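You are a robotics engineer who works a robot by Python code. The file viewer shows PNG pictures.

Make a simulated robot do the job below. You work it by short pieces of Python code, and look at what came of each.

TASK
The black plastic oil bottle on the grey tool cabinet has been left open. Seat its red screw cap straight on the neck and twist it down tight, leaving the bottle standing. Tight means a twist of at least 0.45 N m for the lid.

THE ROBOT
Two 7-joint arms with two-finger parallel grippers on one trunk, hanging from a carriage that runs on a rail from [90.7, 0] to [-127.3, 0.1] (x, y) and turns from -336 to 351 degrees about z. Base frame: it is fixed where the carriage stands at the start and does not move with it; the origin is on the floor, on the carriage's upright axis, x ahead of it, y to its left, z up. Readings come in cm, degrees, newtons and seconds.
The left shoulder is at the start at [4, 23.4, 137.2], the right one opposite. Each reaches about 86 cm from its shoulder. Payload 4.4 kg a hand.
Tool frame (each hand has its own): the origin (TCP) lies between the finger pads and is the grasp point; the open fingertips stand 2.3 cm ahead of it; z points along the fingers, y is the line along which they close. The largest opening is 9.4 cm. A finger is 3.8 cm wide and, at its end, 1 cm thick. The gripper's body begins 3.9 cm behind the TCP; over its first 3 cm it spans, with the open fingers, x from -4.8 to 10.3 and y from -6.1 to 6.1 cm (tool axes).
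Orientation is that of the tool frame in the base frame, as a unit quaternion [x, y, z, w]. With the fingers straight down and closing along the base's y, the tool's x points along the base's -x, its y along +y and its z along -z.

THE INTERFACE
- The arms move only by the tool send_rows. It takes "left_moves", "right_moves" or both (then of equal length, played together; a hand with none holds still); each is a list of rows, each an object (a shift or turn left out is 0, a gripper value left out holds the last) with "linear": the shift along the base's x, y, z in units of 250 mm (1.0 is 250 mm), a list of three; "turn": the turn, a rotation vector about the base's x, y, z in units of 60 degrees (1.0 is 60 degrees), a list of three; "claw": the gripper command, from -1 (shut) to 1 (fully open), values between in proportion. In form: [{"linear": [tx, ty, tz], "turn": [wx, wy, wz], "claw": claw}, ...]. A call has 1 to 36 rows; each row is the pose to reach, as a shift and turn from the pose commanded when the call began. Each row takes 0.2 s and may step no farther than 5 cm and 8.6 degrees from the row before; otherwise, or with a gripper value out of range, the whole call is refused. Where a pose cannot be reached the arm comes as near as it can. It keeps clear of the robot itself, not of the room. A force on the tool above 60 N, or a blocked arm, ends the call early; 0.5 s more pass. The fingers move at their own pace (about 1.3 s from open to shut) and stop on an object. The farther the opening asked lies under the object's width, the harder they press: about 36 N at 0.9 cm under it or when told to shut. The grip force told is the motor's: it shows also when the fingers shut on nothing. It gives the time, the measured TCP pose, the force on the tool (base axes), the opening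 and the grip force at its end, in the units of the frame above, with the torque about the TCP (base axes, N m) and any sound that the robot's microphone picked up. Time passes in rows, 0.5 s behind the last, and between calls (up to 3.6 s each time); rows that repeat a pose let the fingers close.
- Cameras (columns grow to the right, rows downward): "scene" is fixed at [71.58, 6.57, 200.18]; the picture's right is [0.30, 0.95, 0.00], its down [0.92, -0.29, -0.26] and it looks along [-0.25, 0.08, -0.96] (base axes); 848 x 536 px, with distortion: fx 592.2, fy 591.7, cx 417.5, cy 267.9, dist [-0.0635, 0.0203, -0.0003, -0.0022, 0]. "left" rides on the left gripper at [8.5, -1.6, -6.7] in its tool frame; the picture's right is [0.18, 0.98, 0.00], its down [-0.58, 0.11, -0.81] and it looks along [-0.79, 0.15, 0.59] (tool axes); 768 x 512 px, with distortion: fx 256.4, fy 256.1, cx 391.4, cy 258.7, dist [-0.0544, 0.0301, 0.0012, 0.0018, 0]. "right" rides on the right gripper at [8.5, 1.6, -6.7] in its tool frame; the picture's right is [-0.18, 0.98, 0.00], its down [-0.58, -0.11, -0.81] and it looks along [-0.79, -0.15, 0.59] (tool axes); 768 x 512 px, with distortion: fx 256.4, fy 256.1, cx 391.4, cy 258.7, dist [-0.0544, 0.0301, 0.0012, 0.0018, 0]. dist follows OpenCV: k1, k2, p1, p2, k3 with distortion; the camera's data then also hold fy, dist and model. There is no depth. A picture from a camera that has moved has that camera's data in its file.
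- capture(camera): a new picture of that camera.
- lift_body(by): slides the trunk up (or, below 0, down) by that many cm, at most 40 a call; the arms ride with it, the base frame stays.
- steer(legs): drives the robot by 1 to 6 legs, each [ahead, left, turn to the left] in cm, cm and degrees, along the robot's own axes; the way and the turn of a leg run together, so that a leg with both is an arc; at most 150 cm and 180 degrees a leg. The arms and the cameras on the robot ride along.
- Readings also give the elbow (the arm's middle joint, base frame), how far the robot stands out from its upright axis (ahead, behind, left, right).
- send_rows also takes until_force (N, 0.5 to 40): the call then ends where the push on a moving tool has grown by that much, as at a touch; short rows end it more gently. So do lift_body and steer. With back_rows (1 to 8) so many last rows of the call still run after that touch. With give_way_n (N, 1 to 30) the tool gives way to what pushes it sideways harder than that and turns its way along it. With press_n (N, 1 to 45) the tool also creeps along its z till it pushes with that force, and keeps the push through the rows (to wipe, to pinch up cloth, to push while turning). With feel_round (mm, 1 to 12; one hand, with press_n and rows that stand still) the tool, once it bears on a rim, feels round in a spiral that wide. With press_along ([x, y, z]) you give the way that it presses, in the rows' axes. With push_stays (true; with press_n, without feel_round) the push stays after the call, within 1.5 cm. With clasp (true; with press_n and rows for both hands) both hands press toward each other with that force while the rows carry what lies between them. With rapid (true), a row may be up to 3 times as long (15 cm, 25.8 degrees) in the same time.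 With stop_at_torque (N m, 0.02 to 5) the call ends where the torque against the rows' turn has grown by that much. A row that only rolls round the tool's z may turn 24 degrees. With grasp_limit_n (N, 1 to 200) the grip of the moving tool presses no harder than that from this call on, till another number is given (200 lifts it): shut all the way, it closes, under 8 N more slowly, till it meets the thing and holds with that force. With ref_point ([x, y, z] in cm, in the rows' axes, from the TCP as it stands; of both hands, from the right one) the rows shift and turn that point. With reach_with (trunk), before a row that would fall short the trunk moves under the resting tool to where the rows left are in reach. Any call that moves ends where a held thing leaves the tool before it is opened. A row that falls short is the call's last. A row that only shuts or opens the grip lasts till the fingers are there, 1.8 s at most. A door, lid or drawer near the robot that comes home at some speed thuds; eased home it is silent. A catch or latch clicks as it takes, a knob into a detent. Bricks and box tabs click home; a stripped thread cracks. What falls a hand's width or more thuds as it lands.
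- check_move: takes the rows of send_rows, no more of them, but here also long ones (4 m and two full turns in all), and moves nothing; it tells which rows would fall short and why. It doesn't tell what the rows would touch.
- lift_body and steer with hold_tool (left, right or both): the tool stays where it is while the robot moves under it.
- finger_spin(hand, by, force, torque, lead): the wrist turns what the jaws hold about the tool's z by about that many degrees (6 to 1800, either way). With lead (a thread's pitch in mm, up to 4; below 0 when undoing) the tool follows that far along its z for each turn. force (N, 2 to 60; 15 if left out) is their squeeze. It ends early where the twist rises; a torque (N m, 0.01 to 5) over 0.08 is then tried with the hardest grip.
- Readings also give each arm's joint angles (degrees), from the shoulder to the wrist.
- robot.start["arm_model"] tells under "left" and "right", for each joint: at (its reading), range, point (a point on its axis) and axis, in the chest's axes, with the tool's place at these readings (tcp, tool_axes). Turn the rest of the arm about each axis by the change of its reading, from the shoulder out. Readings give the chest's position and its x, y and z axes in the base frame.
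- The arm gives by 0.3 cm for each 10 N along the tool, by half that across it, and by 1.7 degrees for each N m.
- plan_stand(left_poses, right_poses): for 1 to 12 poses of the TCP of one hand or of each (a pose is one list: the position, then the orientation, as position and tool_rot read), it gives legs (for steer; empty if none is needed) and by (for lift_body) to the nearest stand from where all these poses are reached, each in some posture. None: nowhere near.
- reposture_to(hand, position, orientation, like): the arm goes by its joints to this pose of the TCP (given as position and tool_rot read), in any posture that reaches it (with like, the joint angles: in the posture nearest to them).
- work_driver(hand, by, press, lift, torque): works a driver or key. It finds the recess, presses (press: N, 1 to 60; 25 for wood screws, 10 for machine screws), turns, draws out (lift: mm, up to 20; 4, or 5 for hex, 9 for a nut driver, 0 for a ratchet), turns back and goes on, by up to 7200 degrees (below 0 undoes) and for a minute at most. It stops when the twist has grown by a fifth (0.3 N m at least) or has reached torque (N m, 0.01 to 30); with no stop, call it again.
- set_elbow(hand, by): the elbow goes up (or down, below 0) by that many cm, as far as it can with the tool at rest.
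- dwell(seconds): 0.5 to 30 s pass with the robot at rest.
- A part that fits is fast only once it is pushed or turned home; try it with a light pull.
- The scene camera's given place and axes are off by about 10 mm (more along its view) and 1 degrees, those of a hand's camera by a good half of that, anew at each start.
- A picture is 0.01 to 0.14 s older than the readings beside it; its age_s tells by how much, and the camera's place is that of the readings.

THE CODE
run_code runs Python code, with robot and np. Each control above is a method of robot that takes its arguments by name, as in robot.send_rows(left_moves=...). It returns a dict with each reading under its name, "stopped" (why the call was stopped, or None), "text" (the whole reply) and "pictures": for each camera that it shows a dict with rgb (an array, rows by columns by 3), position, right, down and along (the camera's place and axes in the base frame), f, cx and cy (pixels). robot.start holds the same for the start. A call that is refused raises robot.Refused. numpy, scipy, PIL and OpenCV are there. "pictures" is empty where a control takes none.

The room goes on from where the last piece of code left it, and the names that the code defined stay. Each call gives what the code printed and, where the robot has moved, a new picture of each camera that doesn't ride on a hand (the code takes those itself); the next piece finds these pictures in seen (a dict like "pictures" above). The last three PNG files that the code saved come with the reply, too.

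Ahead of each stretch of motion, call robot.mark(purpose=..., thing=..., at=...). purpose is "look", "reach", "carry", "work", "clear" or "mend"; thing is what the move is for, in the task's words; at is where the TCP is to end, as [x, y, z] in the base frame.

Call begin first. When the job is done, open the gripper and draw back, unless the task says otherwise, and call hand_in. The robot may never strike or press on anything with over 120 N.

Request:
begin()

```text
The code runs in /workdir/runs/start0.
time: 0.0
left_position: [51.61, 33.1, 99.95]
left_tool_rot: [-0.001, 1.0, 0.0, 0.0]
left_ft_force: [-0.5, -0.1, -0.5]
left_wrist_torque: [-0.04, 0.0, 0.0]
left_grip_width: 9.42
left_grasp_force: 0.1
left_joint angles: [22.8, 16.1, -1.9, 92.9, 17.2, -115.0, 2.9]
left_elbow: [21.04, 33.68, 105.16]
right_position: [63.43, -11.25, 136.49]
right_tool_rot: [0.0, 1.0, -0.001, 0.001]
right_ft_force: [0.4, 0.0, 0.2]
right_wrist_torque: [0.02, -0.02, 0.0]
right_grip_width: 9.39
right_grasp_force: 0.0
right_joint angles: [93.8, 16.3, -67.9, 64.0, -97.2, 112.4, -133.1]
right_elbow: [40.54, -31.15, 140.64]
trunk travel left (down, up): [-50.9, 26.1]
robot x, y, heading: [-0.13, 0.03, -0.1]
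stands out: [69.0, 9.4, 39.8, 39.5]
chest position: [0.02, 0.04, 137.04]
chest axes: [[1.0, 0.0, 0.0], [0.0, 1.0, 0.0], [0.0, 0.0, 1.0]]
at 0 s; pictures: scene
```

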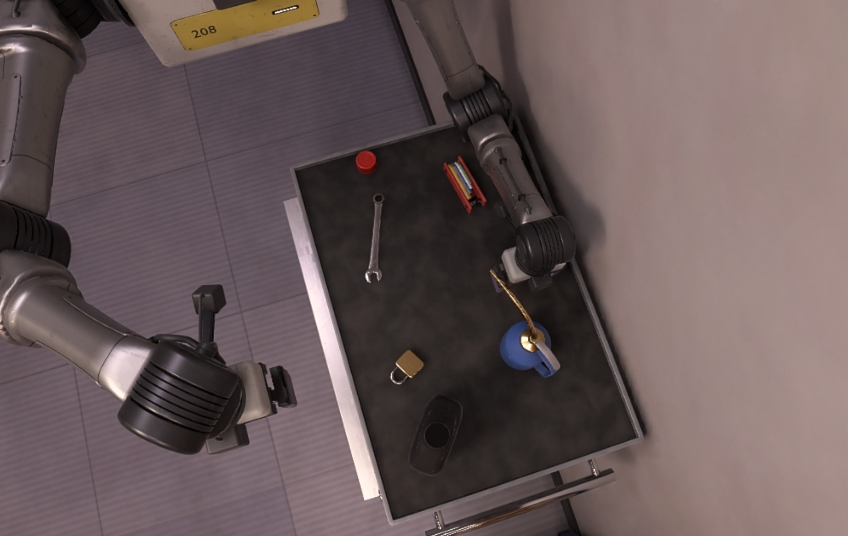

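```python
from PIL import Image
import cv2, json
s=robot.start
print(s.keys())
print(s['arm_model'])
for k,v in s['pictures'].items():
    print(k,{a:b for a,b in v.items() if a!='rgb'})
P0=s['pictures']['scene']
im=Image.fromarray(P0['rgb'])
im.crop((270,110,670,536)).resize((1200,1278),Image.LANCZOS).save('a.png')
L0=robot.capture(camera='left')['pictures']['left']
R0=robot.capture(camera='right')['pictures']['right']
Image.fromarray(L0['rgb']).save('l.png');Image.fromarray(R0['rgb']).save('r.png')
for v in (L0,R0): print({a:b for a,b in v.items() if a!='rgb'})
```

```text
dict_keys(['stopped', 'text', 'time', 'left_position', 'left_tool_rot', 'left_ft_force', 'left_wrist_torque', 'left_grip_width', 'left_grasp_force', 'left_joint angles', 'left_elbow', 'right_position', 'right_tool_rot', 'right_ft_force', 'right_wrist_torque', 'right_grip_width', 'right_grasp_force', 'right_joint angles', 'right_elbow', 'trunk travel left (down, up)', 'robot x, y, heading', 'stands out', 'chest position', 'chest axes', 'pictures', 'arm_model'])
{'left': {'at': [22.77, 16.08, -1.91, 92.89, 17.2, -115.0, 2.94], 'range': [[-66.0, 170.0], [-23.0, 147.0], [-147.0, 147.0], [2.0, 144.0], [-164.0, 164.0], [-115.0, 115.0], [-172.0, 172.0]], 'point': [[4.0, 16.14, 0.0], [4.0, 23.43, 0.0], [8.18, 26.55, -9.95], [20.82, 33.71, -32.0], [31.55, 34.09, -30.3], [51.59, 33.07, -20.95], [51.59, 33.07, -26.45]], 'axis': [[0.0, -1.0, 0.0], [0.9221, 0.0, 0.387], [-0.3718, -0.277, 0.886], [0.0763, -0.9603, -0.2682], [-0.9052, 0.046, -0.4225], [-0.0507, -0.9987, -0.0002], [0.0002, -0.0002, 1.0]], 'slides': [False, False, False, False, False, False, False], 'tcp': [51.59, 33.07, -37.15], 'tool_axes': [[-1.0, -0.0005, 0.0002], [-0.0005, 1.0, 0.0002], [-0.0002, 0.0002, -1.0]]}, 'right': {'at': [93.77, 16.34,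 -67.9, 63.97, -97.19, 112.36, -133.11], 'range': [[-66.0, 170.0], [-23.0, 147.0], [-147.0, 147.0], [2.0, 144.0], [-164.0, 164.0], [-115.0, 115.0], [-172.0, 172.0]], 'point': [[4.0, -16.14, 0.0], [4.0, -23.44, 0.0], [14.76, -26.6, 0.71], [40.6, -31.19, 3.59], [49.54, -26.17, 7.19], [63.53, -11.22, 15.61], [63.53, -11.22, 10.11]], 'axis': [[0.0, -1.0, 0.0], [0.0657, 0.0, -0.9978], [0.9575, -0.2813, 0.063], [-0.1665, -0.3611, 0.9175], [0.6317, 0.6754, 0.3804], [-0.7303, 0.6831, -0.0001], [0.0, -0.0001, -1.0]], 'slides': [False, False, False, False, False, False, False], 'tcp': [63.53, -11.22, -0.59], 'tool_axes': [[-1.0, -0.0003, 0.0], [-0.0003, 1.0, -0.0001], [0.0, -0.0001, -1.0]]}}
scene {'position': array([ 71.58,   6.57, 200.18]), 'right': array([0.2981, 0.9545, 0.    ]), 'down': array([ 0.9209, -0.2876, -0.2631]), 'along': array([-0.2511,  0.0784, -0.9648]), 'f': 592.2, 'cx': 417.5, 'cy': 267.9, 'fy': 591.7, 'dist': array([-0.0635,  0.0203, -0.0003, -0.0022,  0.    ]), 'model': 'radial', 'age_s': 0.035}
right {'position': array([ 54.94,  -9.79, 143.28]), 'right': array([0.1845, 0.9829, 0.0016]), 'down': array([ 0.5803, -0.1102,  0.8069]), 'along': array([ 0.7932, -0.1479, -0.5907]), 'f': 256.4, 'cx': 391.4, 'cy': 258.7, 'fy': 256.1, 'dist': array([-0.0544,  0.0301,  0.0012,  0.0018,  0.    ]), 'model': 'radial', 'age_s': 0.048}
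left {'position': array([ 43.04,  31.42, 106.65]), 'right': array([-0.1835,  0.983 ,  0.0015]), 'down': array([0.5822, 0.1075, 0.8059]), 'along': array([ 0.792 ,  0.1488, -0.5921]), 'f': 256.4, 'cx': 391.4, 'cy': 258.7, 'fy': 256.1, 'dist': array([-0.0544,  0.0301,  0.0012,  0.0018,  0.    ]), 'model': 'radial', 'age_s': 0.03}
{'position': array([ 43.04,  31.42, 106.65]), 'right': array([-0.1835,  0.983 ,  0.0015]), 'down': array([0.5822, 0.1075, 0.8059]), 'along': array([ 0.792 ,  0.1488, -0.5921]), 'f': 256.4, 'cx': 391.4, 'cy': 258.7, 'fy': 256.1, 'dist': array([-0.0544,  0.0301,  0.0012,  0.0018,  0.    ]), 'model': 'radial', 'age_s': 0.03}
{'position': array([ 54.94,  -9.79, 143.28]), 'right': array([0.1845, 0.9829, 0.0016]), 'down': array([ 0.5803, -0.1102,  0.8069]), 'along': array([ 0.7932, -0.1479, -0.5907]), 'f': 256.4, 'cx': 391.4, 'cy': 258.7, 'fy': 256.1, 'dist': array([-0.0544,  0.0301,  0.0012,  0.0018,  0.    ]), 'model': 'radial', 'age_s': 0.048}
at 0 s; pictures: a.png, l.png, r.png
```

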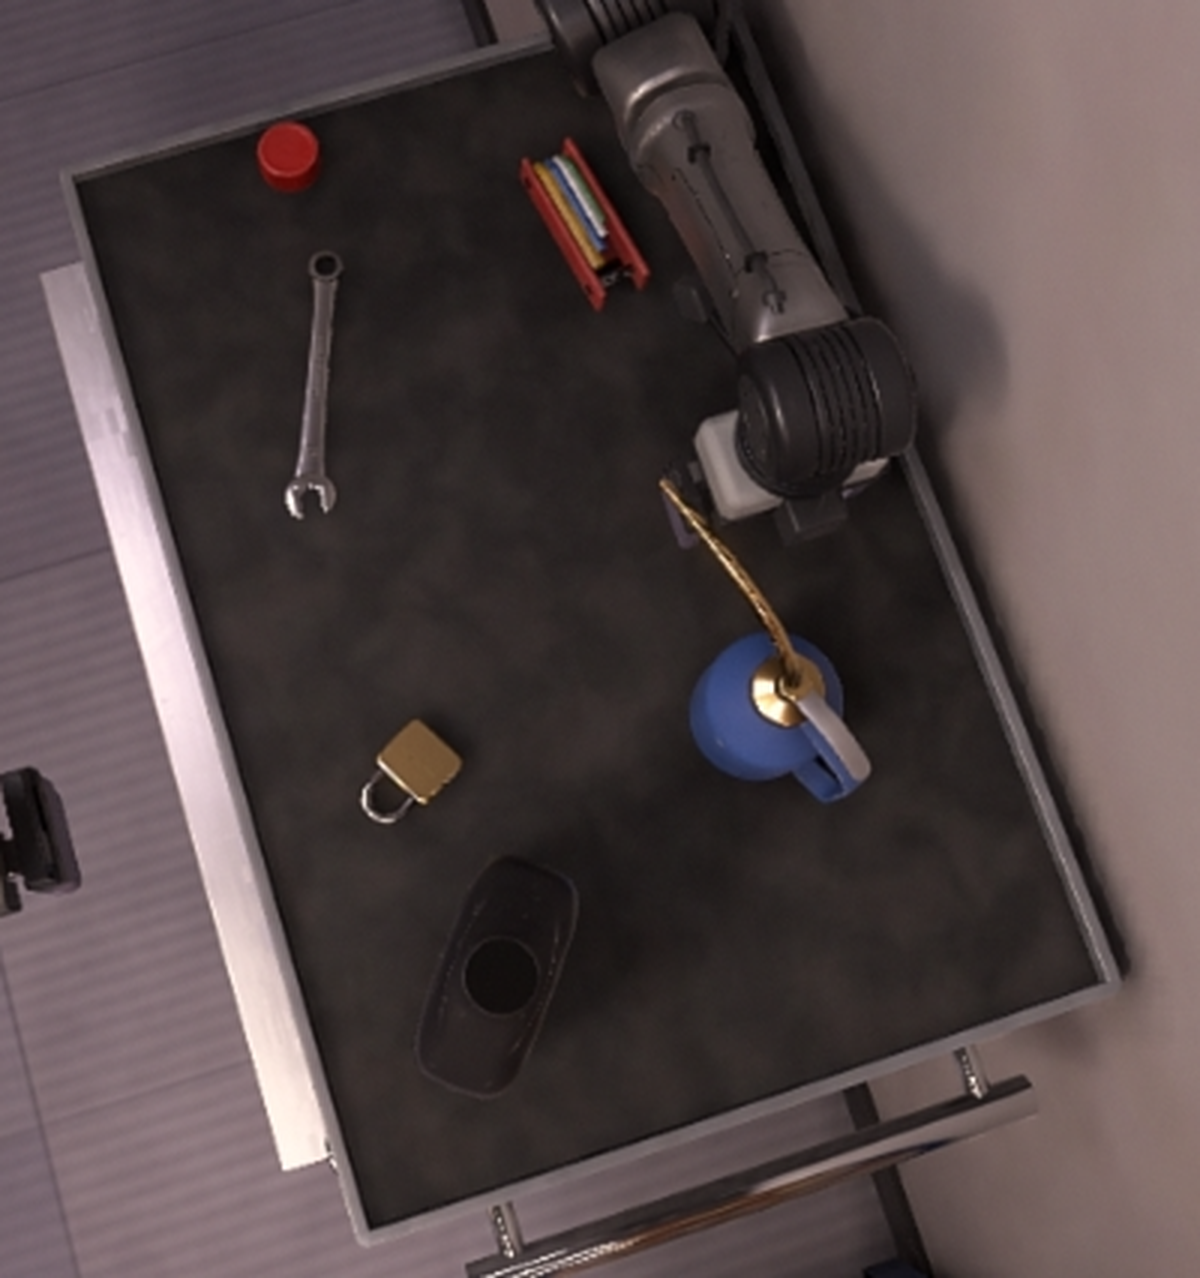

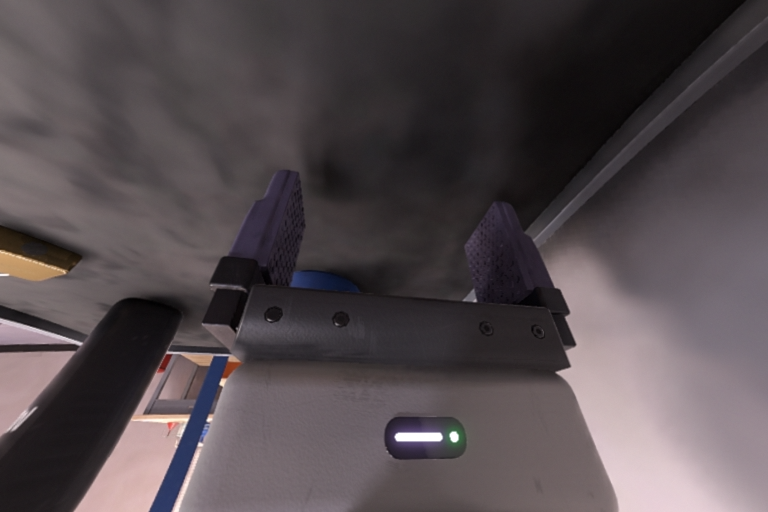

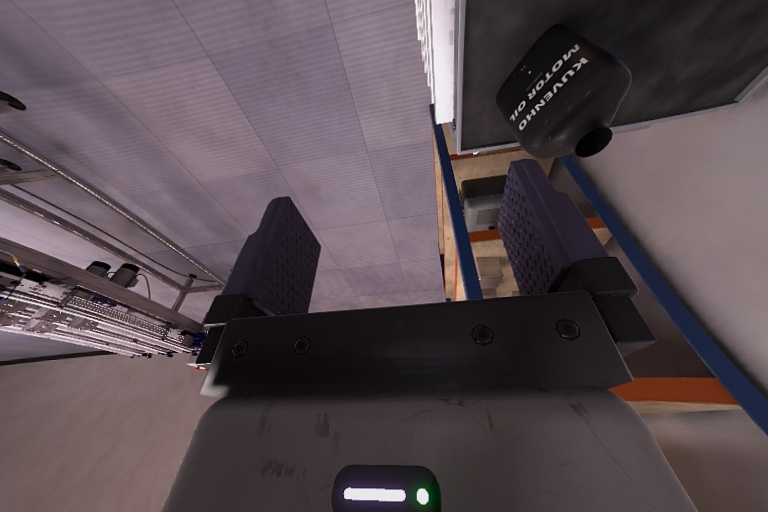

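```python
from scipy.spatial.transform import Rotation as Rot
np.set_printoptions(precision=2,suppress=True)
def K(P): return np.array([[P['f'],0,P['cx']],[0,P['fy'],P['cy']],[0,0,1.]])
def ray(P,u,v):
    x,y=cv2.undistortPointsIter(np.array([[[u,v]]],float),K(P),np.array(P['dist'],float),None,None,(3,100,1e-9))[0,0]
    d=x*np.array(P['right'])+y*np.array(P['down'])+np.array(P['along']); return d/np.linalg.norm(d)
def onz(P,u,v,z):
    d=ray(P,u,v);p=np.array(P['position']);return p+d*(z-p[2])/d[2]
def proj(P,X):
    X=np.atleast_2d(X).astype(float)-np.array(P['position'])
    c=X@np.array([P['right'],P['down'],P['along']]).T
    return cv2.projectPoints(c,np.zeros(3),np.zeros(3),K(P),np.array(P['dist'],float))[0][:,0]
def tri(*obs):
    A=np.zeros((3,3));b=np.zeros(3)
    for P,u,v in obs:
        d=ray(P,u,v);M=np.eye(3)-np.outer(d,d);A+=M;b+=M@np.array(P['position'])
    X=np.linalg.solve(A,b)
    return X,[round(float(np.linalg.norm(np.cross(X-P['position'],ray(P,u,v)))),2) for P,u,v in obs]
def zoom(P,box,sc,name,gamma=1.0,pts=None):
    a=P['rgb'].astype(float)/255
    a=(a**gamma*255).astype(np.uint8)
    im=Image.fromarray(a).crop(box).resize(((box[2]-box[0])*sc,(box[3]-box[1])*sc),Image.BICUBIC)
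    a=np.array(im).copy()
    if pts is not None:
        for p in pts:
            cv2.circle(a,(int(round((p[0]+.5-box[0])*sc)),int(round((p[1]+.5-box[1])*sc))),1,(0,255,0),-1)
    Image.fromarray(a).save(name)
zoom(P0,(380,380,490,490),9,'a.png',0.55)
zoom(R0,(440,0,660,180),5,'b.png',0.55)
zoom(P0,(335,135,395,195),12,'c.png',0.8)
```

```text
at 0 s; pictures: a.png, b.png, c.png
```

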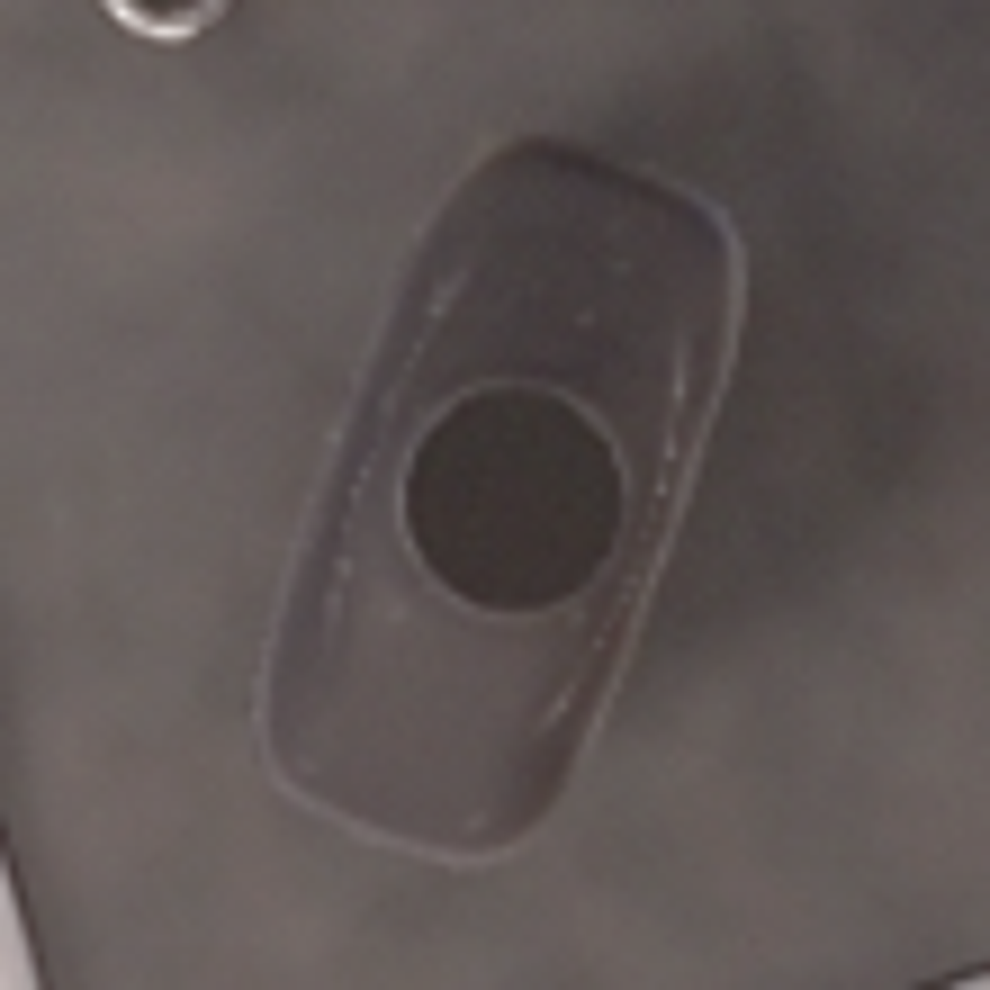

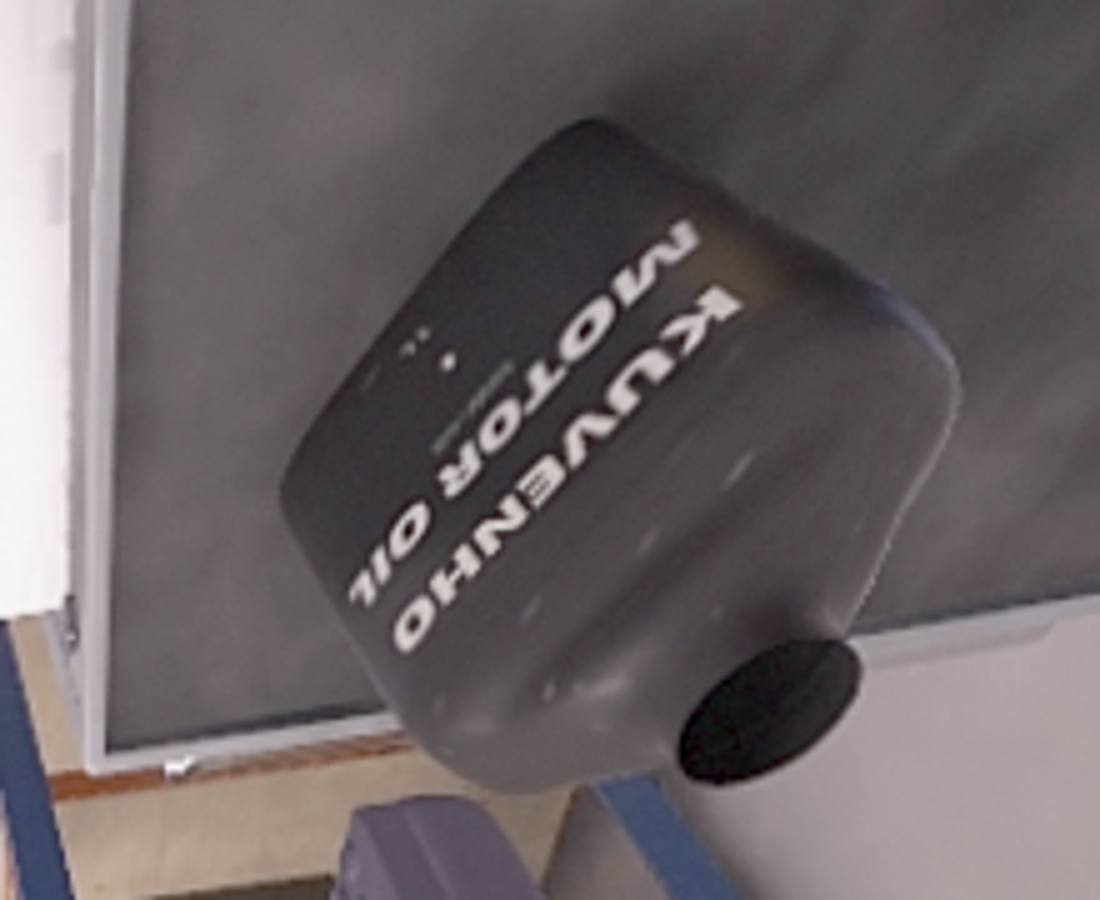

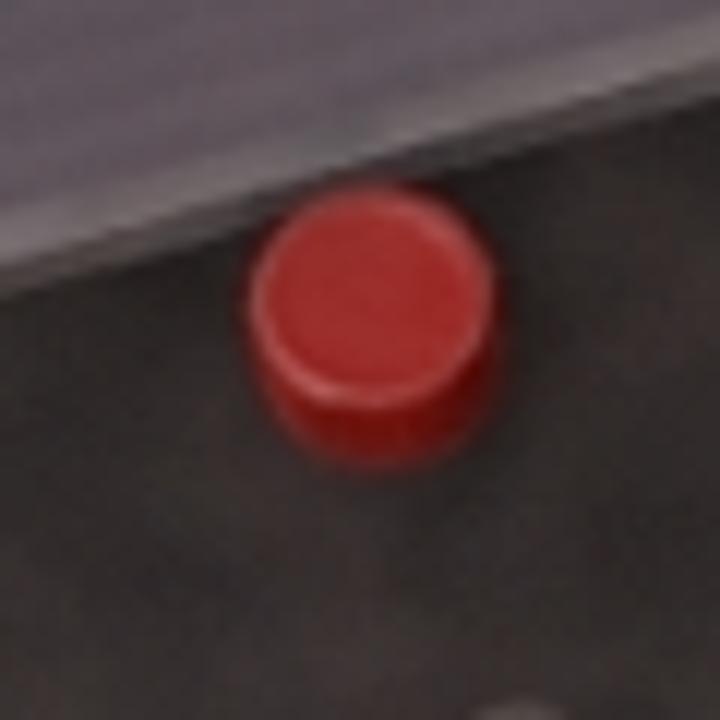

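```python
def zp(box,sc,x,y): return box[0]+x/sc-.5, box[1]+y/sc-.5
a=lambda x,y:(P0,)+zp((380,380),9,x,y)
b=lambda x,y:(R0,)+zp((440,0),5,x,y)
c=lambda x,y:(P0,)+zp((335,135),12,x,y)
big=lambda x,y:(P0,)+zp((270,110),3,x,y)
print('neck',tri(a(514,498),b(769,711)))
print('corner',tri(big(362,1243),b(90,772)))
print('corner in',tri(big(372,1226),b(110,745)))
print('handle post',tri(big(502,1207),b(182,765)))
print('padlock',tri(big(461,763),(L0,68,272)))
for z in (90,92,94,96):
    print(z,'cap top',onz(*c(373,297),z+2.2),'cap bottom',onz(*c(379,360),z),'dia',np.linalg.norm(onz(*c(247,300),z+2)-onz(*c(499,300),z+2)))
    print('  corners',[onz(*big(*p),z+1)[:2] for p in [(62,172),(362,1243),(1120,990)]])
    print('  bottle base',onz(*b(590,118),z),onz(*b(280,485),z),onz(L0,125,298,z),onz(L0,181,313,z))
    print('  can',onz(*big(760,715),z),onz(L0,315,270,z))
zoom(L0,(0,200,260,512),4,'b.png',0.6)
```

```text
neck (array([ 73.09,   8.88, 117.16]), [0.1, 0.1])
corner (array([84.73, -2.16, 97.43]), [0.01, 0.01])
corner in (array([84.09, -1.37, 96.87]), [0.05, 0.05])
handle post (array([86.55,  3.92, 93.81]), [1.89, 1.89])
padlock (array([61.79, 11.11, 96.67]), [0.49, 0.49])
90 cap top [18.94 12.17 92.2 ] cap bottom [19.02 12.06 90.  ] dia 4.195297391688777
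  corners [array([15.4, -2.7]), array([85.55, -2.69]), array([85.8 , 44.61])]
  bottle base [69.54 14.03 90.  ] [78.56  6.03 90.  ] [81.44 -0.08 90.  ] [85.73  5.25 90.  ]
  can [63.55 29.69 90.  ] [69.14 27.2  90.  ]
92 cap top [19.92 12.07 94.2 ] cap bottom [19.98 11.96 92.  ] dia 4.117735968289095
  corners [array([16.43, -2.53]), array([85.29, -2.52]), array([85.54, 43.91])]
  bottle base [68.99 13.13 92.  ] [77.68  5.43 92.  ] [76.82  3.71 92.  ] [80.6  8.4 92. ]
  can [63.7  29.27 92.  ] [66.   27.71 92.  ]
94 cap top [20.89 11.97 96.2 ] cap bottom [20.93 11.86 94.  ] dia 4.040174544889409
  corners [array([17.46, -2.37]), array([85.04, -2.35]), array([85.28, 43.21])]
  bottle base [68.44 12.24 94.  ] [76.79  4.84 94.  ] [72.21  7.49 94.  ] [75.47 11.54 94.  ]
  can [63.84 28.85 94.  ] [62.87 28.21 94.  ]
96 cap top [21.87 11.86 98.2 ] cap bottom [21.89 11.76 96.  ] dia 3.962613121489731
  corners [array([18.49, -2.2 ]), array([84.78, -2.18]), array([85.01, 42.52])]
  bottle base [67.89 11.35 96.  ] [75.9   4.24 96.  ] [67.6  11.27 96.  ] [70.34 14.68 96.  ]
  can [63.99 28.43 96.  ] [59.73 28.72 96.  ]
at 0 s; pictures: b.png
```

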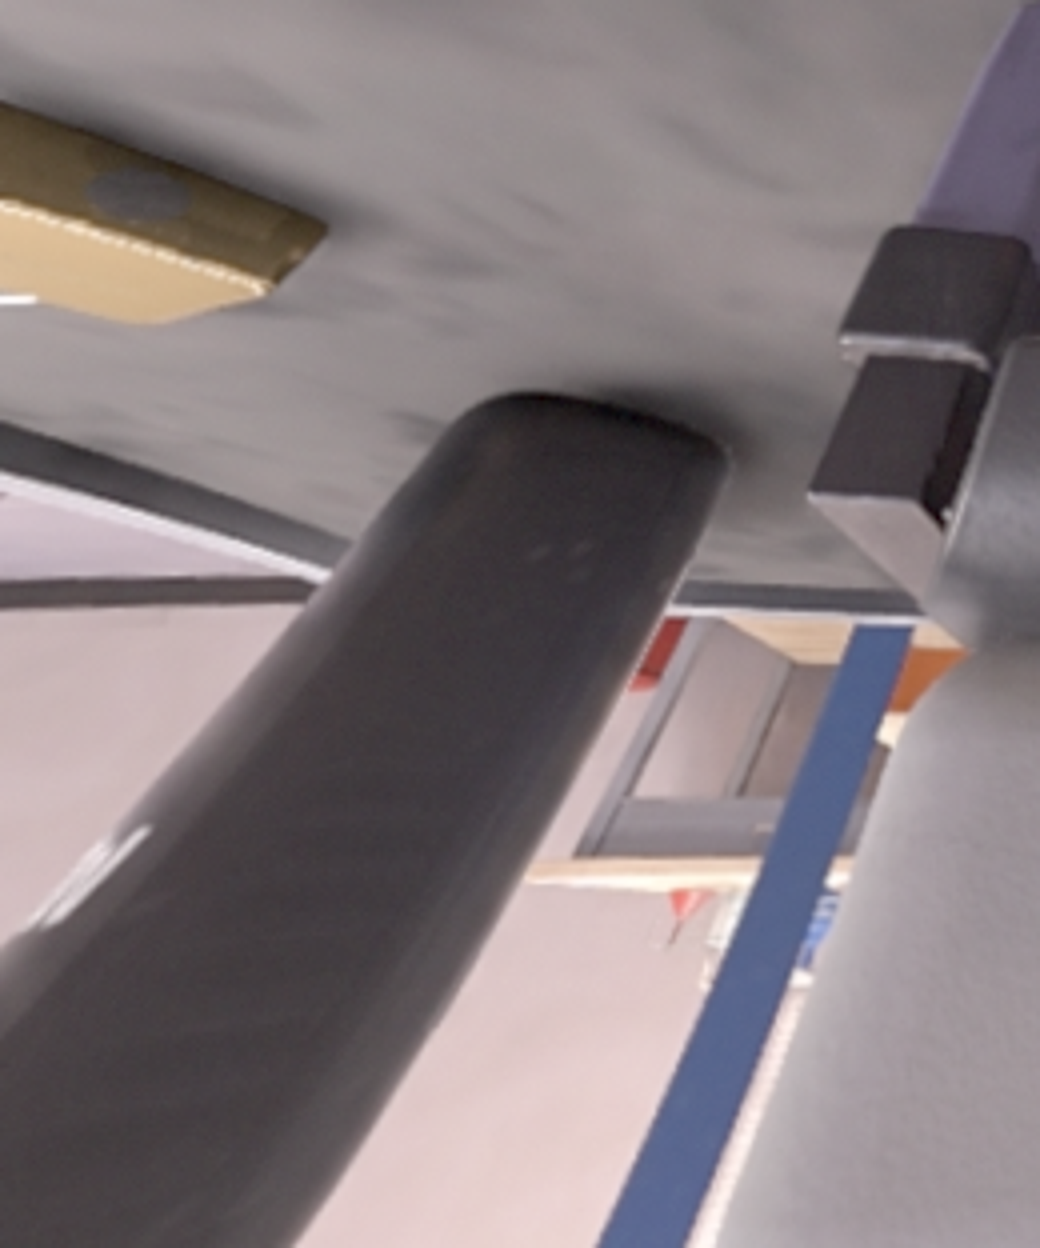

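```python
print('wall',[onz(P0,*p,0) for p in [(385,0),(428,125),(560,497),(572,535)]])
print('post',onz(R0,433,105,0),onz(P0,565,533,0))
def onx(P,u,v,x):
    d=ray(P,u,v);p=np.array(P['position']);return p+d*(x-p[0])/d[0]
print('trunk bottom',onx(P0,168,66,9),onx(P0,345,17,9))
out=[(535,135),(640,168),(725,210),(747,290),(715,440),(670,560),(610,715),(555,820),(470,868),(370,838),(280,790),(256,700),(290,560),(335,435),(400,275),(460,185)]
O=np.array([onz(*a(*p),110.5) for p in out])
print(cv2.minAreaRect(O[:,:2].astype(np.float32)))
AM=s['arm_model']
def fk(h,q):
    m=AM[h];R=np.eye(3);t=np.zeros(3);pts=[]
    for i in range(7):
        p=np.array(m['point'][i]);ax=np.array(m['axis'][i]);ax=ax/np.linalg.norm(ax)
        pts.append(R@p+t)
        Ri=Rot.from_rotvec(ax*np.radians(q[i]-m['at'][i])).as_matrix()
        t=t+R@(p-Ri@p);R=R@Ri
    return R@np.array(m['tcp'])+t,R@np.array(m['tool_axes']).T,np.array(pts)
def down(yaw): return Rot.from_euler('z',yaw,degrees=True)*Rot.from_quat([0,1,0,0])
def side(az,tilt=0):
    z=np.array([np.cos(np.radians(az))*np.cos(np.radians(tilt)),np.sin(np.radians(az))*np.cos(np.radians(tilt)),-np.sin(np.radians(tilt))])
    x=np.array([0,0,1.]);x=x-z*(x@z);x/=np.linalg.norm(x)
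    return Rot.from_matrix(np.array([x,np.cross(z,x),z]).T)
r=robot.plan_stand(left_poses=[[73.1,8.9,117]+list(down(0).as_quat()),[73.1,8.9,124]+list(down(0).as_quat())],right_poses=[[75.5,7,104]+list(side(141,8).as_quat()),[82,1.7,105]+list(side(141,8).as_quat())])
print(r['text'])
print(robot.check_move(left_moves=[{'linear':[-5/25,0,15/25]},{'linear':[-30/25,-21.2/25,10/25]},{'linear':[-30/25,-21.2/25,-1.5/25]}])['text'])
```

```text
wall [array([-91.91,  43.94,   0.  ]), array([-32.61,  43.28,   0.  ]), array([105.96,  43.83,   0.  ]), array([117.96,  43.5 ,   0.  ])]
post [116.89   0.94   0.  ] [116.7   41.59   0.  ]
trunk bottom [  9.   -14.04 121.79] [  9.    14.27 122.08]
((73.21747589111328, 8.80825138092041), (5.791426658630371, 11.495599746704102), 50.26544189453125)
legs: [[45.05, -0.02, 0.0]]
by: 0.0
left hand would fall short: row 2, 3 (row 2: joint 4 at its end (1 is at the shoulder); short by 11.2 cm and 0.0 degrees; another posture of the arm reaches the last pose; with reach_with the robot looks for a place from which the rows are in reach)
at 0 s; pictures: scene
```

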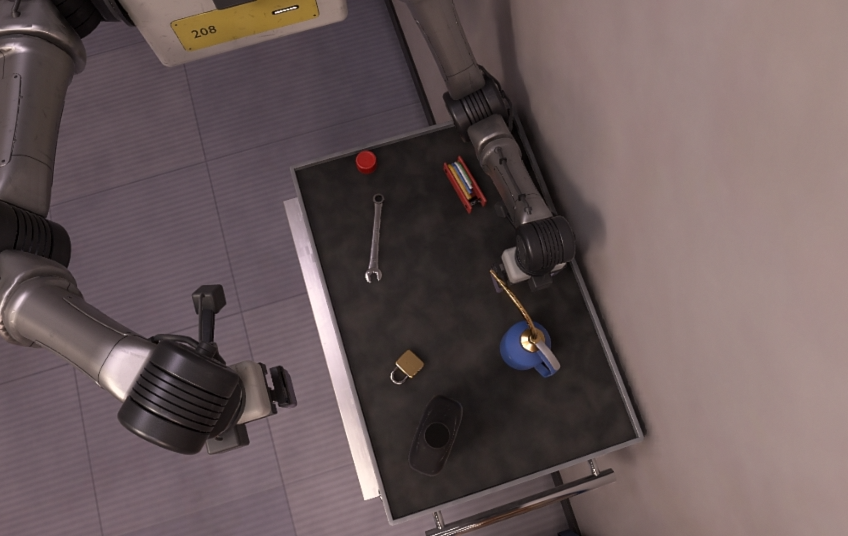

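```python
from scipy.optimize import least_squares
def chest(st): # x, heading, z
    return np.array([st[0],0,st[2]]),Rot.from_euler('z',st[1],degrees=True).as_matrix()
def fkw(h,q,st):
    c,C=chest(st);p,R,pts=fk(h,q);return C@p+c,C@R,pts@C.T+c
def ik(h,p,R,st,q0,w=0.002):
    rg=np.array(AM[h]['range']);q0=np.clip(q0,rg[:,0]+.01,rg[:,1]-.01)
    Rm=R.as_matrix()
    def f(q):
        pp,RR,_=fkw(h,q,st)
        return np.r_[pp-p,Rot.from_matrix(RR@Rm.T).as_rotvec()*30,w*(q-q0)]
    o=least_squares(f,q0,bounds=(rg[:,0],rg[:,1]),max_nfev=40)
    return o.x,np.linalg.norm(o.fun[:6])
rng=np.random.default_rng(0)
def sols(h,p,R,st,n=14):
    rg=np.array(AM[h]['range']);res=[]
    for i in range(n):
        q0=rg.mean(1)+(rng.random(7)-.5)*(rg[:,1]-rg[:,0])*.8;q0[1]=rng.uniform(-20,70)
        q,e=ik(h,np.array(p),R,st,q0)
        if e<.1: res.append((q,fkw(h,q,st)[2][3]))
    for q,e in sorted(res,key=lambda t:t[1][1]): print('   ',np.round(q),np.round(e))
for st in [(0,0,152),(0,25,152)]:
    print('pick',st);sols('left',[21.7,11.9,98.5],down(0),st)
for st in [(40,0,152),(40,25,152)]:
    print('work L',st);sols('left',[73.1,8.9,118],down(0),st)
    print('work R',st);sols('right',[75.5,7,104],side(140,8),st)
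```

```text
pick (0, 0, 152)
    [-30. -23.  -2. 115. -21. -85.  -8.] [-10.   9. 121.]
    [-30. -23.  -2. 115. 159.  85. 172.] [-10.   9. 121.]
    [-29. -15.  -8. 115. -17. -88.   1.] [-11.  13. 119.]
    [-21.   9. -28. 115.  -2. -93.  30.] [ -7.  28. 116.]
    [  69.   14. -147.  115. -147.   53.  -47.] [ 37.  31. 136.]
    [ -2.  29. -56. 115.  14. -89.  60.] [  5.  40. 118.]
    [ -1.  30. -57. 115.  15. -89.  60.] [  5.  40. 118.]
    [  42.   34. -111.  115.   30.  -72.  100.] [ 25.  42. 127.]
    [  17.   36.  -79.  115. -157.   83. -102.] [ 14.  43. 121.]
pick (0, 25, 152)
    [-24. -23. -16. 105. -27. -86. -16.] [-10.   4. 120.]
    [ -4.   8. -49. 105.   3. -96.  25.] [ -8.  26. 115.]
    [  73.   -5. -147.  105. -132.   46.  -69.] [ 27.  33. 139.]
    [ 21.  20. -80. 105.  24. -89.  54.] [  2.  38. 118.]
    [ 28.  21. -89. 105.  29. -85.  61.] [  5.  39. 120.]
    [  59.   10. -128.  105. -135.   63.  -89.] [ 20.  40. 131.]
    [  53.   15. -119.  105. -138.   69.  -96.] [ 17.  41. 129.]
    [  44.   18. -108.  105. -143.   76. -104.] [ 12.  41. 125.]
work L (40, 0, 152)
    [  29.   26.  -58.  127.   43. -115.   74.] [ 63.  38. 122.]
    [  29.   26.  -58.  127.   43. -115.   74.] [ 63.  38. 123.]
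    [  29.   26.  -58.  127.   43. -115.   74.] [ 63.  38. 123.]
    [  29.   26.  -58.  127.   43. -115.   74.] [ 63.  38. 123.]
    [  29.   26.  -58.  127.   43. -115.   74.] [ 63.  38. 123.]
    [  80.   30. -113.  127. -115.   74.  -77.] [ 77.  40. 145.]
    [ 55.  34. -86. 127.  57. -95.  91.] [ 71.  42. 133.]
work R (40, 0, 152)
    [  43.    5.  -87.   48.  -43.   83. -120.] [ 70. -23. 124.]
    [  38.    4.  -76.   48.  -54.   87. -117.] [ 68. -23. 123.]
    [  34.    3.  -64.   48.  -65.   92. -114.] [ 66. -22. 122.]
    [  55.    2. -119.   48.  -11.   77. -133.] [ 74. -22. 129.]
    [  32.    1.  -58.   48.  -71.   94. -113.] [ 65. -22. 121.]
    [  27.   -2.  -44.   48.  -85.  101. -111.] [ 63. -20. 120.]
    [  63.   -5. -143.   48. -164.  -77.   35.] [ 76. -18. 133.]
    [  63.   -5. -143.   48. -164.  -77.   35.] [ 76. -18. 133.]
    [  21.  -13.  -14.   48.   65. -115.   66.] [ 60. -14. 119.]
    [  21.  -13.  -14.   48.   65. -115.   66.] [ 60. -14. 119.]
    [  21.  -13.  -14.   48.   65. -115.   66.] [ 60. -14. 119.]
work L (40, 25, 152)
    [ 102.   -8. -133.  110.  -93.   45.  -90.] [ 70.  32. 157.]
    [  99.   -5. -130.  110.  -96.   49.  -91.] [ 70.  33. 156.]
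    [  37.    5.  -68.  110.   40. -115.   57.] [ 55.  33. 123.]
    [  37.    5.  -68.  110.   40. -115.   57.] [ 55.  33. 123.]
    [  86.    3. -117.  110. -104.   66.  -94.] [ 68.  38. 148.]
    [ 61.  10. -92. 110.  61. -93.  75.] [ 62.  40. 134.]
    [  75.    7. -106.  110.   70.  -79.   82.] [ 66.  40. 142.]
    [ 65.   9. -96. 110.  63. -90.  77.] [ 63.  40. 136.]
    [ 66.   9. -96. 110.  64. -89.  77.] [ 63.  40. 136.]
    [ 67.   9. -98. 110.  65. -88.  78.] [ 64.  40. 137.]
work R (40, 25, 152)
    [  27.   32.  -68.   75.  -46.   70. -116.] [ 76. -29. 123.]
    [  30.   33.  -73.   75.  -42.   68. -118.] [ 77. -29. 124.]
    [  19.   28.  -51.   75.  -59.   77. -110.] [ 72. -28. 120.]
    [  42.   34.  -95.   75.  -24.   61. -129.] [ 81. -27. 128.]
    [ 14.  24. -41.  75. 113. -83.  73.] [ 69. -27. 119.]
    [ 10.  18. -29.  75. 103. -91.  76.] [ 66. -25. 117.]
    [  55.   31. -118.   75.   -1.   59. -143.] [ 85. -24. 132.]
    [  63.   26. -134.   75. -164.  -60.   26.] [ 87. -20. 134.]
    [   5.    1.   -2.   75.   78. -111.   76.] [ 60. -17. 115.]
    [  68.   20. -147.   75. -150.  -63.   17.] [ 88. -16. 136.]
    [   5.   -2.    3.   75.   74. -115.   75.] [ 59. -16. 115.]
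at 0 s; pictures: none, as the robot has not moved
```

```python
from scipy.spatial.transform import Slerp
def sim(h,q,st,wps,n=10):
    p,R,_=fkw(h,q,st);R=Rot.from_matrix(R)
    for p1,R1 in wps:
        sl=Slerp([0,1],Rot.concatenate([R,R1]));p1=np.array(p1,float)
        for i in range(1,n+1):
            t=i/n;q,e=ik(h,p+(p1-p)*t,sl(t),st,q)
            if i%5==0 or e>.1: print('  ',h,np.round(q),'elbow',np.round(fkw(h,q,st)[2][3]),round(e,2))
        p,R=p1,R1
    return q
st0=(0,0,157);st1=(35,45,157)
def to0(p,R,st=st1):
    Z=Rot.from_euler('z',-st[1],degrees=True);return Z.apply(np.array(p)-[st[0],0,0]),Z*R
print(to0([64,7,130],down(130)),to0([84,-.3,113],side(140,8)))
ql=sim('left',np.array(s['left_joint angles']),st0,[([21.7,11.9,110],down(0)),([21.7,11.9,98.7],down(0)),([22,11.9,108],down(0)),to0([64,7,128],down(130))])
qr=sim('right',np.array(s['right_joint angles']),st0,[to0([84,-.3,113],side(140,8))])
ql=sim('left',ql,st1,[([73.1,8.9,124],down(130)),([73.1,8.9,118],down(130))])
qr=sim('right',qr,st1,[([75.5,7,106],side(140,8))])
```

```text
(array([ 25.46, -15.56, 130.  ]), Rotation.from_matrix(array([[-0.09, -1.  ,  0.  ],
                            [-1.  ,  0.09,  0.  ],
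                            [-0.  ,  0.  , -1.  ]]))) (array([ 34.44, -34.86, 113.  ]), Rotation.from_matrix(array([[-0.01,  1.  , -0.09],
                            [ 0.14,  0.09,  0.99],
                            [ 0.99, -0.  , -0.14]])))
   left [   0.   15.  -13.  118.   16. -114.   20.] elbow [  7.  32. 121.] 0.0
   left [ -20.   10.  -30.  126.   -1. -104.   31.] elbow [ -6.  29. 121.] 0.0
   left [-20.  11. -29. 117.  -1. -94.  31.] elbow [ -6.  29. 121.] 0.0
   left [-19.  10. -29. 106.  -1. -85.  31.] elbow [ -6.  29. 121.] 0.0
   left [-20.  10. -29. 115.  -1. -93.  31.] elbow [ -6.  29. 121.] 0.0
   left [ -20.   10.  -29.  123.   -1. -101.   31.] elbow [ -6.  29. 121.] 0.0
   left [ -18.  -18.  -37.  123.  -28. -115.   63.] elbow [ -5.  10. 123.] 0.0
   left [ -19.  -23.  -39.  121.  -33. -115.   70.] elbow [ -4.   7. 124.] 0.4
   left [ -17.  -23.  -43.  119.  -32. -115.   83.] elbow [ -3.   7. 124.] 1.95
   left [ -14.  -23.  -47.  117.  -30. -115.   97.] elbow [ -2.   7. 124.] 3.55
   left [ -10.  -23.  -50.  114.  -27. -115.  112.] elbow [ -0.   7. 124.] 5.15
   left [  -5.  -23.  -53.  110.  -22. -115.  127.] elbow [  3.   6. 123.] 6.69
   right [  55.   49.  -55.   94.  -69.   91. -103.] elbow [ 27. -50. 143.] 0.0
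   right [  11.   57.  -47.   76.  -32.   79. -125.] elbow [ 10. -54. 136.] 0.0
   left [  -3.  -23.  -53.  108.  -20. -115.  129.] elbow [ 33.   8. 123.] 0.43
   left [  -0.  -23.  -53.  106.  -17. -115.  131.] elbow [ 34.   9. 123.] 0.82
   left [   2.  -23.  -53.  104.  -15. -115.  132.] elbow [ 35.  10. 124.] 1.17
   left [   5.  -23.  -53.  102.  -12. -115.  134.] elbow [ 37.  11. 124.] 1.47
   left [   8.  -23.  -53.   99.   -9. -115.  137.] elbow [ 38.  12. 124.] 1.71
   left [  11.  -23.  -54.   96.   -6. -115.  139.] elbow [ 39.  13. 124.] 1.87
   left [  15.  -23.  -54.   93.   -2. -115.  142.] elbow [ 40.  15. 125.] 1.94
   left [  35.  -18.  -66.   86.   27. -114.  162.] elbow [ 46.  24. 129.] 0.0
   left [  33.  -17.  -67.   83.   26. -110.  161.] elbow [ 45.  24. 129.] 0.0
   left [  32.  -17.  -69.   80.   25. -106.  160.] elbow [ 45.  24. 128.] 0.0
   right [  11.   51.  -49.   76.  -35.   74. -126.] elbow [ 79. -28. 133.] 0.0
   right [  11.   44.  -52.   73.  -38.   70. -126.] elbow [ 77. -26. 129.] 0.0
at 0 s; pictures: none, as the robot has not moved
```

```python
for st in [(34,25,161),(38,30,161),(38,20,161),(42,35,161)]:
    print(st)
    for q3 in (-30,-45,-60,-80):
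        q,e=ik('left',np.array([73.1,8.9,121]),down(130),st,np.array([20,0,q3,100,20,-105,150.]))
        print('  L',np.round(q),np.round(fkw('left',q,st)[2][3]),round(e,2))
    q,e=ik('right',np.array([75.5,7,106]),side(140,8),st,np.array([11,44,-52,73,-38,70,-126.]))
    print('  R',np.round(q),np.round(fkw('right',q,st)[2][3]),round(e,2))
```

```text
(34, 25, 161)
  L [  21.   -9.  -46.   92.    9. -113.  155.] [ 45.  22. 127.] 0.0
  L [  23.   -7.  -49.   92.   13. -112.  158.] [ 45.  23. 128.] 0.0
  L [  25.   -6.  -52.   92.   17. -111.  162.] [ 46.  25. 128.] 0.0
  L [  28.   -3.  -56.   92.   23. -110.  167.] [ 47.  27. 129.] 0.0
  R [  32.   18.  -63.   38.  -49.   88. -130.] [ 70. -19. 131.] 0.0
(38, 30, 161)
  L [  17.   -9.  -51.   97.    9. -114.  155.] [ 45.  21. 127.] 0.0
  L [  19.   -7.  -54.   97.   12. -114.  158.] [ 45.  23. 127.] 0.0
  L [  22.   -6.  -56.   97.   16. -113.  161.] [ 46.  24. 127.] 0.0
  L [  25.   -4.  -60.   97.   21. -112.  166.] [ 47.  26. 128.] 0.0
  R [  23.   27.  -61.   56.  -47.   78. -126.] [ 73. -23. 130.] 0.0
(38, 20, 161)
  L [  19.    0.  -50.  104.   16. -115.  166.] [ 48.  26. 126.] 0.0
  L [  19.    0.  -50.  104.   16. -115.  166.] [ 48.  26. 126.] 0.0
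  L [  19.    0.  -50.  104.   16. -115.  166.] [ 48.  26. 126.] 0.0
  L [  22.    3.  -54.  104.   21. -113.  170.] [ 49.  28. 127.] 0.0
  R [  30.   16.  -66.   44.  -51.   84. -127.] [ 71. -21. 130.] 0.0
(42, 35, 161)
  L [  17.   -6.  -59.  102.   13. -115.  159.] [ 46.  23. 126.] 0.0
  L [  17.   -6.  -59.  102.   13. -115.  159.] [ 46.  23. 126.] 0.0
  L [  19.   -5.  -60.  102.   15. -115.  161.] [ 46.  24. 126.] 0.0
  L [  22.   -3.  -64.  102.   20. -113.  165.] [ 47.  26. 127.] 0.0
  R [  15.   33.  -59.   68.  -46.   69. -126.] [ 78. -26. 130.] 0.0
at 0 s; pictures: none, as the robot has not moved
```

```python
robot.mark(purpose='reach',thing='red screw cap',at=[21.7,11.9,98.7])
S=robot.lift_body(by=24)
print(S['text'])
def cap(c,name=None):
    P=robot.capture(camera=c)['pictures'][c]
    if name: Image.fromarray(P['rgb']).save(name)
    return P
L1=cap('left','l.png');R1=cap('right','r.png');P1=cap('scene')
```

```text
time: 3.5
left_position: [51.62, 33.19, 123.95]
left_tool_rot: [-0.001, 1.0, 0.0, 0.0]
left_ft_force: [-0.9, -0.7, 0.6]
left_wrist_torque: [0.0, -0.01, 0.03]
left_grip_width: 9.42
left_grasp_force: 0.0
left_joint angles: [22.8, 16.1, -2.0, 92.8, 17.3, -114.9, 3.0]
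left_elbow: [20.85, 33.8, 129.15]
right_position: [63.48, -11.31, 160.42]
right_tool_rot: [0.0, 1.0, -0.001, 0.001]
right_ft_force: [-0.6, -0.1, 0.0]
right_wrist_torque: [0.0, -0.01, 0.04]
right_grip_width: 9.39
right_grasp_force: 0.2
right_joint angles: [93.9, 16.4, -68.1, 63.9, -97.0, 112.2, -133.1]
right_elbow: [40.8, -31.33, 164.76]
trunk travel left (down, up): [-74.9, 2.1]
robot x, y, heading: [-0.13, 0.03, -0.1]
stands out: [69.0, 9.4, 39.9, 39.5]
chest position: [-0.07, 0.01, 161.04]
chest axes: [[1.0, 0.0, 0.0], [0.0, 1.0, 0.0], [0.0, 0.0, 1.0]]
at 4 s; pictures: scene, l.png, r.png
```

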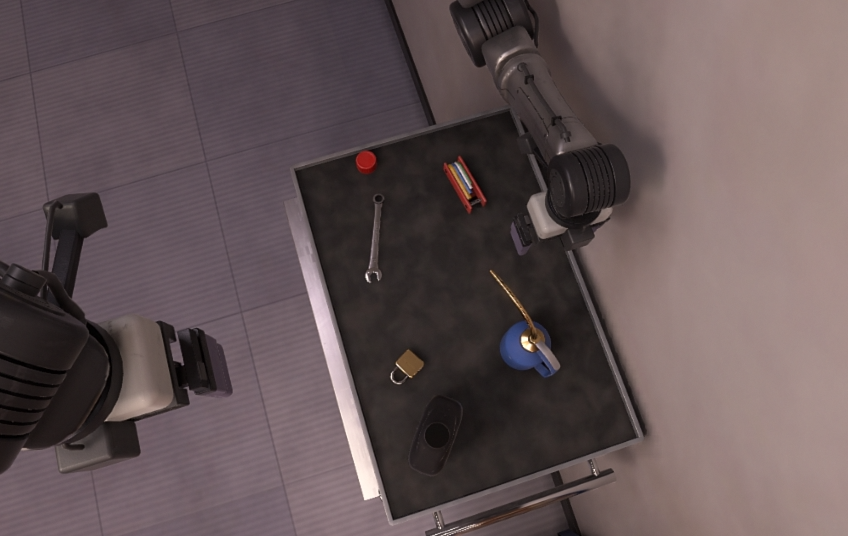

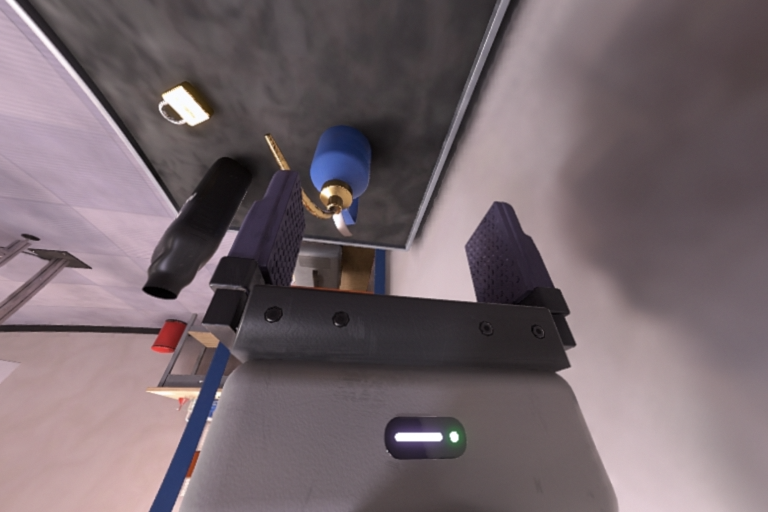

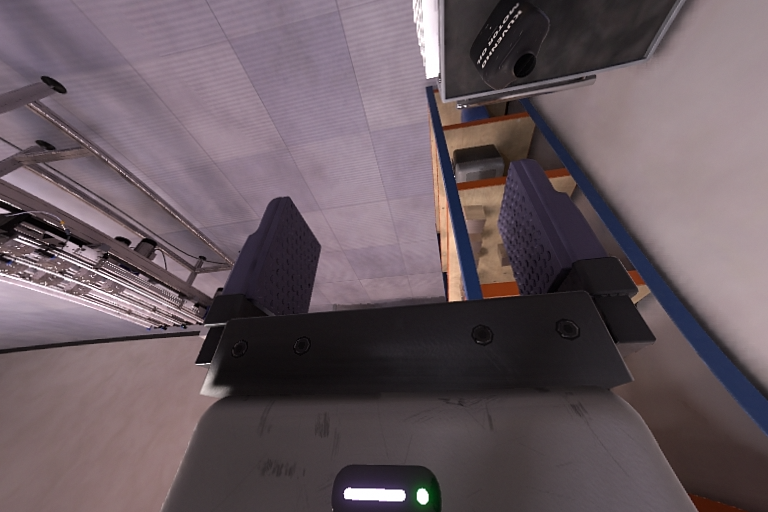

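```python
print('spout tip',tri((P1,491.5,270.5),(L1,267,135)))
print('neck',tri(a(514,498),(L1,160,291)),tri(b(769,711),(L1,160,291)),tri(a(514,498),b(769,711),(L1,160,291),(R1,524.5,66)))
print('far corner',tri((P1,643,440),(L1,409,251)))
print('feet',[onz(R1,*p,0) for p in [(53,85),(45,146)]],onz(L1,30,237,0),onz(L1,60,260,0))
print('conveyor',[onz(R1,*p,90) for p in [(0,178),(100,238),(195,305),(0,215),(145,248)]])
def pose(h,S_=None):
    S_=S_ or S
    return np.array(S_[h+'_position'],float),Rot.from_quat(S_[h+'_tool_rot'])
def row(p0,R0_,p,R,claw=None):
    r={'linear':list(map(float,(np.array(p)-p0)/25)),'turn':list(map(float,(R*R0_.inv()).as_rotvec(degrees=True)/60))}
    if claw is not None: r['claw']=float(claw)
    return r
def ease(t): return t*t*(3-2*t)*.6+t*.4
def path(h,p1,R1_,n,claw=None,via=None,start=None):
    p0,R0_=start or pose(h);p1=np.array(p1,float)
    v=(p0+p1)/2 if via is None else np.array(via,float)
    sl=Slerp([0,1],Rot.concatenate([R0_,R1_]));rows=[]
    for i in range(1,n+1):
        t=min(1,ease(i/n));p=(1-t)**2*p0+2*t*(1-t)*v+t*t*p1
        rows.append(row(p0,R0_,p,sl(t),claw))
    return rows
st1=(34,30,161)
pr,Rr=to0([84.5,-.7,113],side(140,8),st1);print(pr)
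lm=path('left',[21.7,11.9,107],down(0),22,claw=0.5,via=[27,13,119])
rm=path('right',pr,Rr,22,via=[53,-24,140])
print(robot.check_move(left_moves=lm,right_moves=rm)['text'])
sim('right',np.array(S['right_joint angles']),(0,0,161),[(pr,Rr)])
```

```text
spout tip (array([ 53.06,  24.44, 113.86]), [0.37, 0.37])
neck (array([ 73.4 ,   9.12, 116.34]), [0.37, 0.37]) (array([ 73.53,   9.48, 116.4 ]), [0.01, 0.01]) (array([ 73.35,   9.23, 116.51]), [0.45, 0.16, 0.32, 0.04])
far corner (array([85.15, 42.88, 96.67]), [0.24, 0.24])
feet [array([  78.89, -210.66,    0.  ]), array([ 105.98, -262.04,    0.  ])] [ 241.62 -214.62    0.  ] [ 273.63 -221.41    0.  ]
conveyor [array([  86.19, -154.98,   90.  ]), array([ 116.99, -160.34,   90.  ]), array([ 186.56, -173.88,   90.  ]), array([  99.58, -179.66,   90.  ]), array([ 126.98, -147.4 ,   90.  ])]
[ 43.38 -25.86 113.  ]
every row is in reach
   right [  59.   36.  -58.   79.  -73.   98. -109.] elbow [ 32. -43. 146.] 0.0
   right [  30.   34.  -51.   49.  -49.   96. -123.] elbow [ 22. -42. 134.] 0.0
at 4 s; pictures: scene
```

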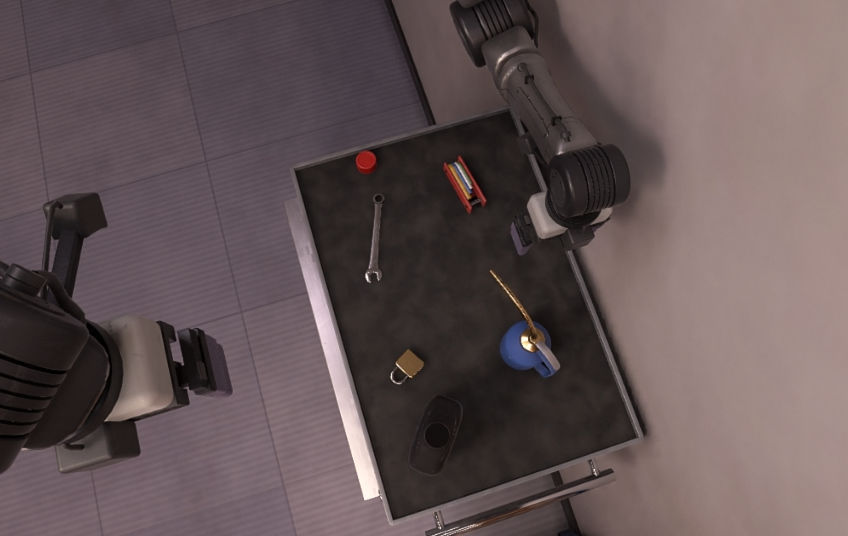

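```python
lm=path('left',[21.7,11.9,106],down(0),22,claw=0.5,via=[33,17,115])
S=robot.send_rows(left_moves=lm,right_moves=rm)
print(S['text'])
L2=cap('left','l.png');R2=cap('right','r.png');P2=cap('scene')
```

```text
time: 8.4
left_position: [21.71, 11.75, 106.18]
left_tool_rot: [-0.001, 1.0, 0.0, 0.0]
left_ft_force: [-0.3, 0.6, 0.4]
left_wrist_torque: [0.0, 0.0, 0.02]
left_grip_width: 7.12
left_grasp_force: 0.1
left_joint angles: [-22.8, 4.9, -24.2, 112.5, -5.0, -89.7, 24.2]
left_elbow: [-7.78, 25.39, 125.57]
right_position: [43.33, -25.81, 113.06]
right_tool_rot: [0.433, 0.616, 0.38, -0.538]
right_ft_force: [0.4, 0.8, 0.2]
right_wrist_torque: [-0.01, -0.01, 0.03]
right_grip_width: 9.39
right_grasp_force: 0.1
right_joint angles: [36.0, 36.5, -68.6, 48.4, -35.5, 91.4, -128.1]
right_elbow: [23.43, -43.18, 136.22]
left joints allow a turn about the tool's z of: [300.0, -40.0]
right joints allow a turn about the tool's z of: [320.0, -50.0]
trunk travel left (down, up): [-74.9, 2.1]
robot x, y, heading: [-0.13, 0.03, -0.1]
stands out: [55.1, 15.2, 32.1, 50.9]
chest position: [-0.07, 0.0, 161.09]
chest axes: [[1.0, 0.0, 0.0], [0.0, 1.0, -0.0001], [0.0, 0.0001, 1.0]]
at 8 s; pictures: scene, l.png, r.png
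```

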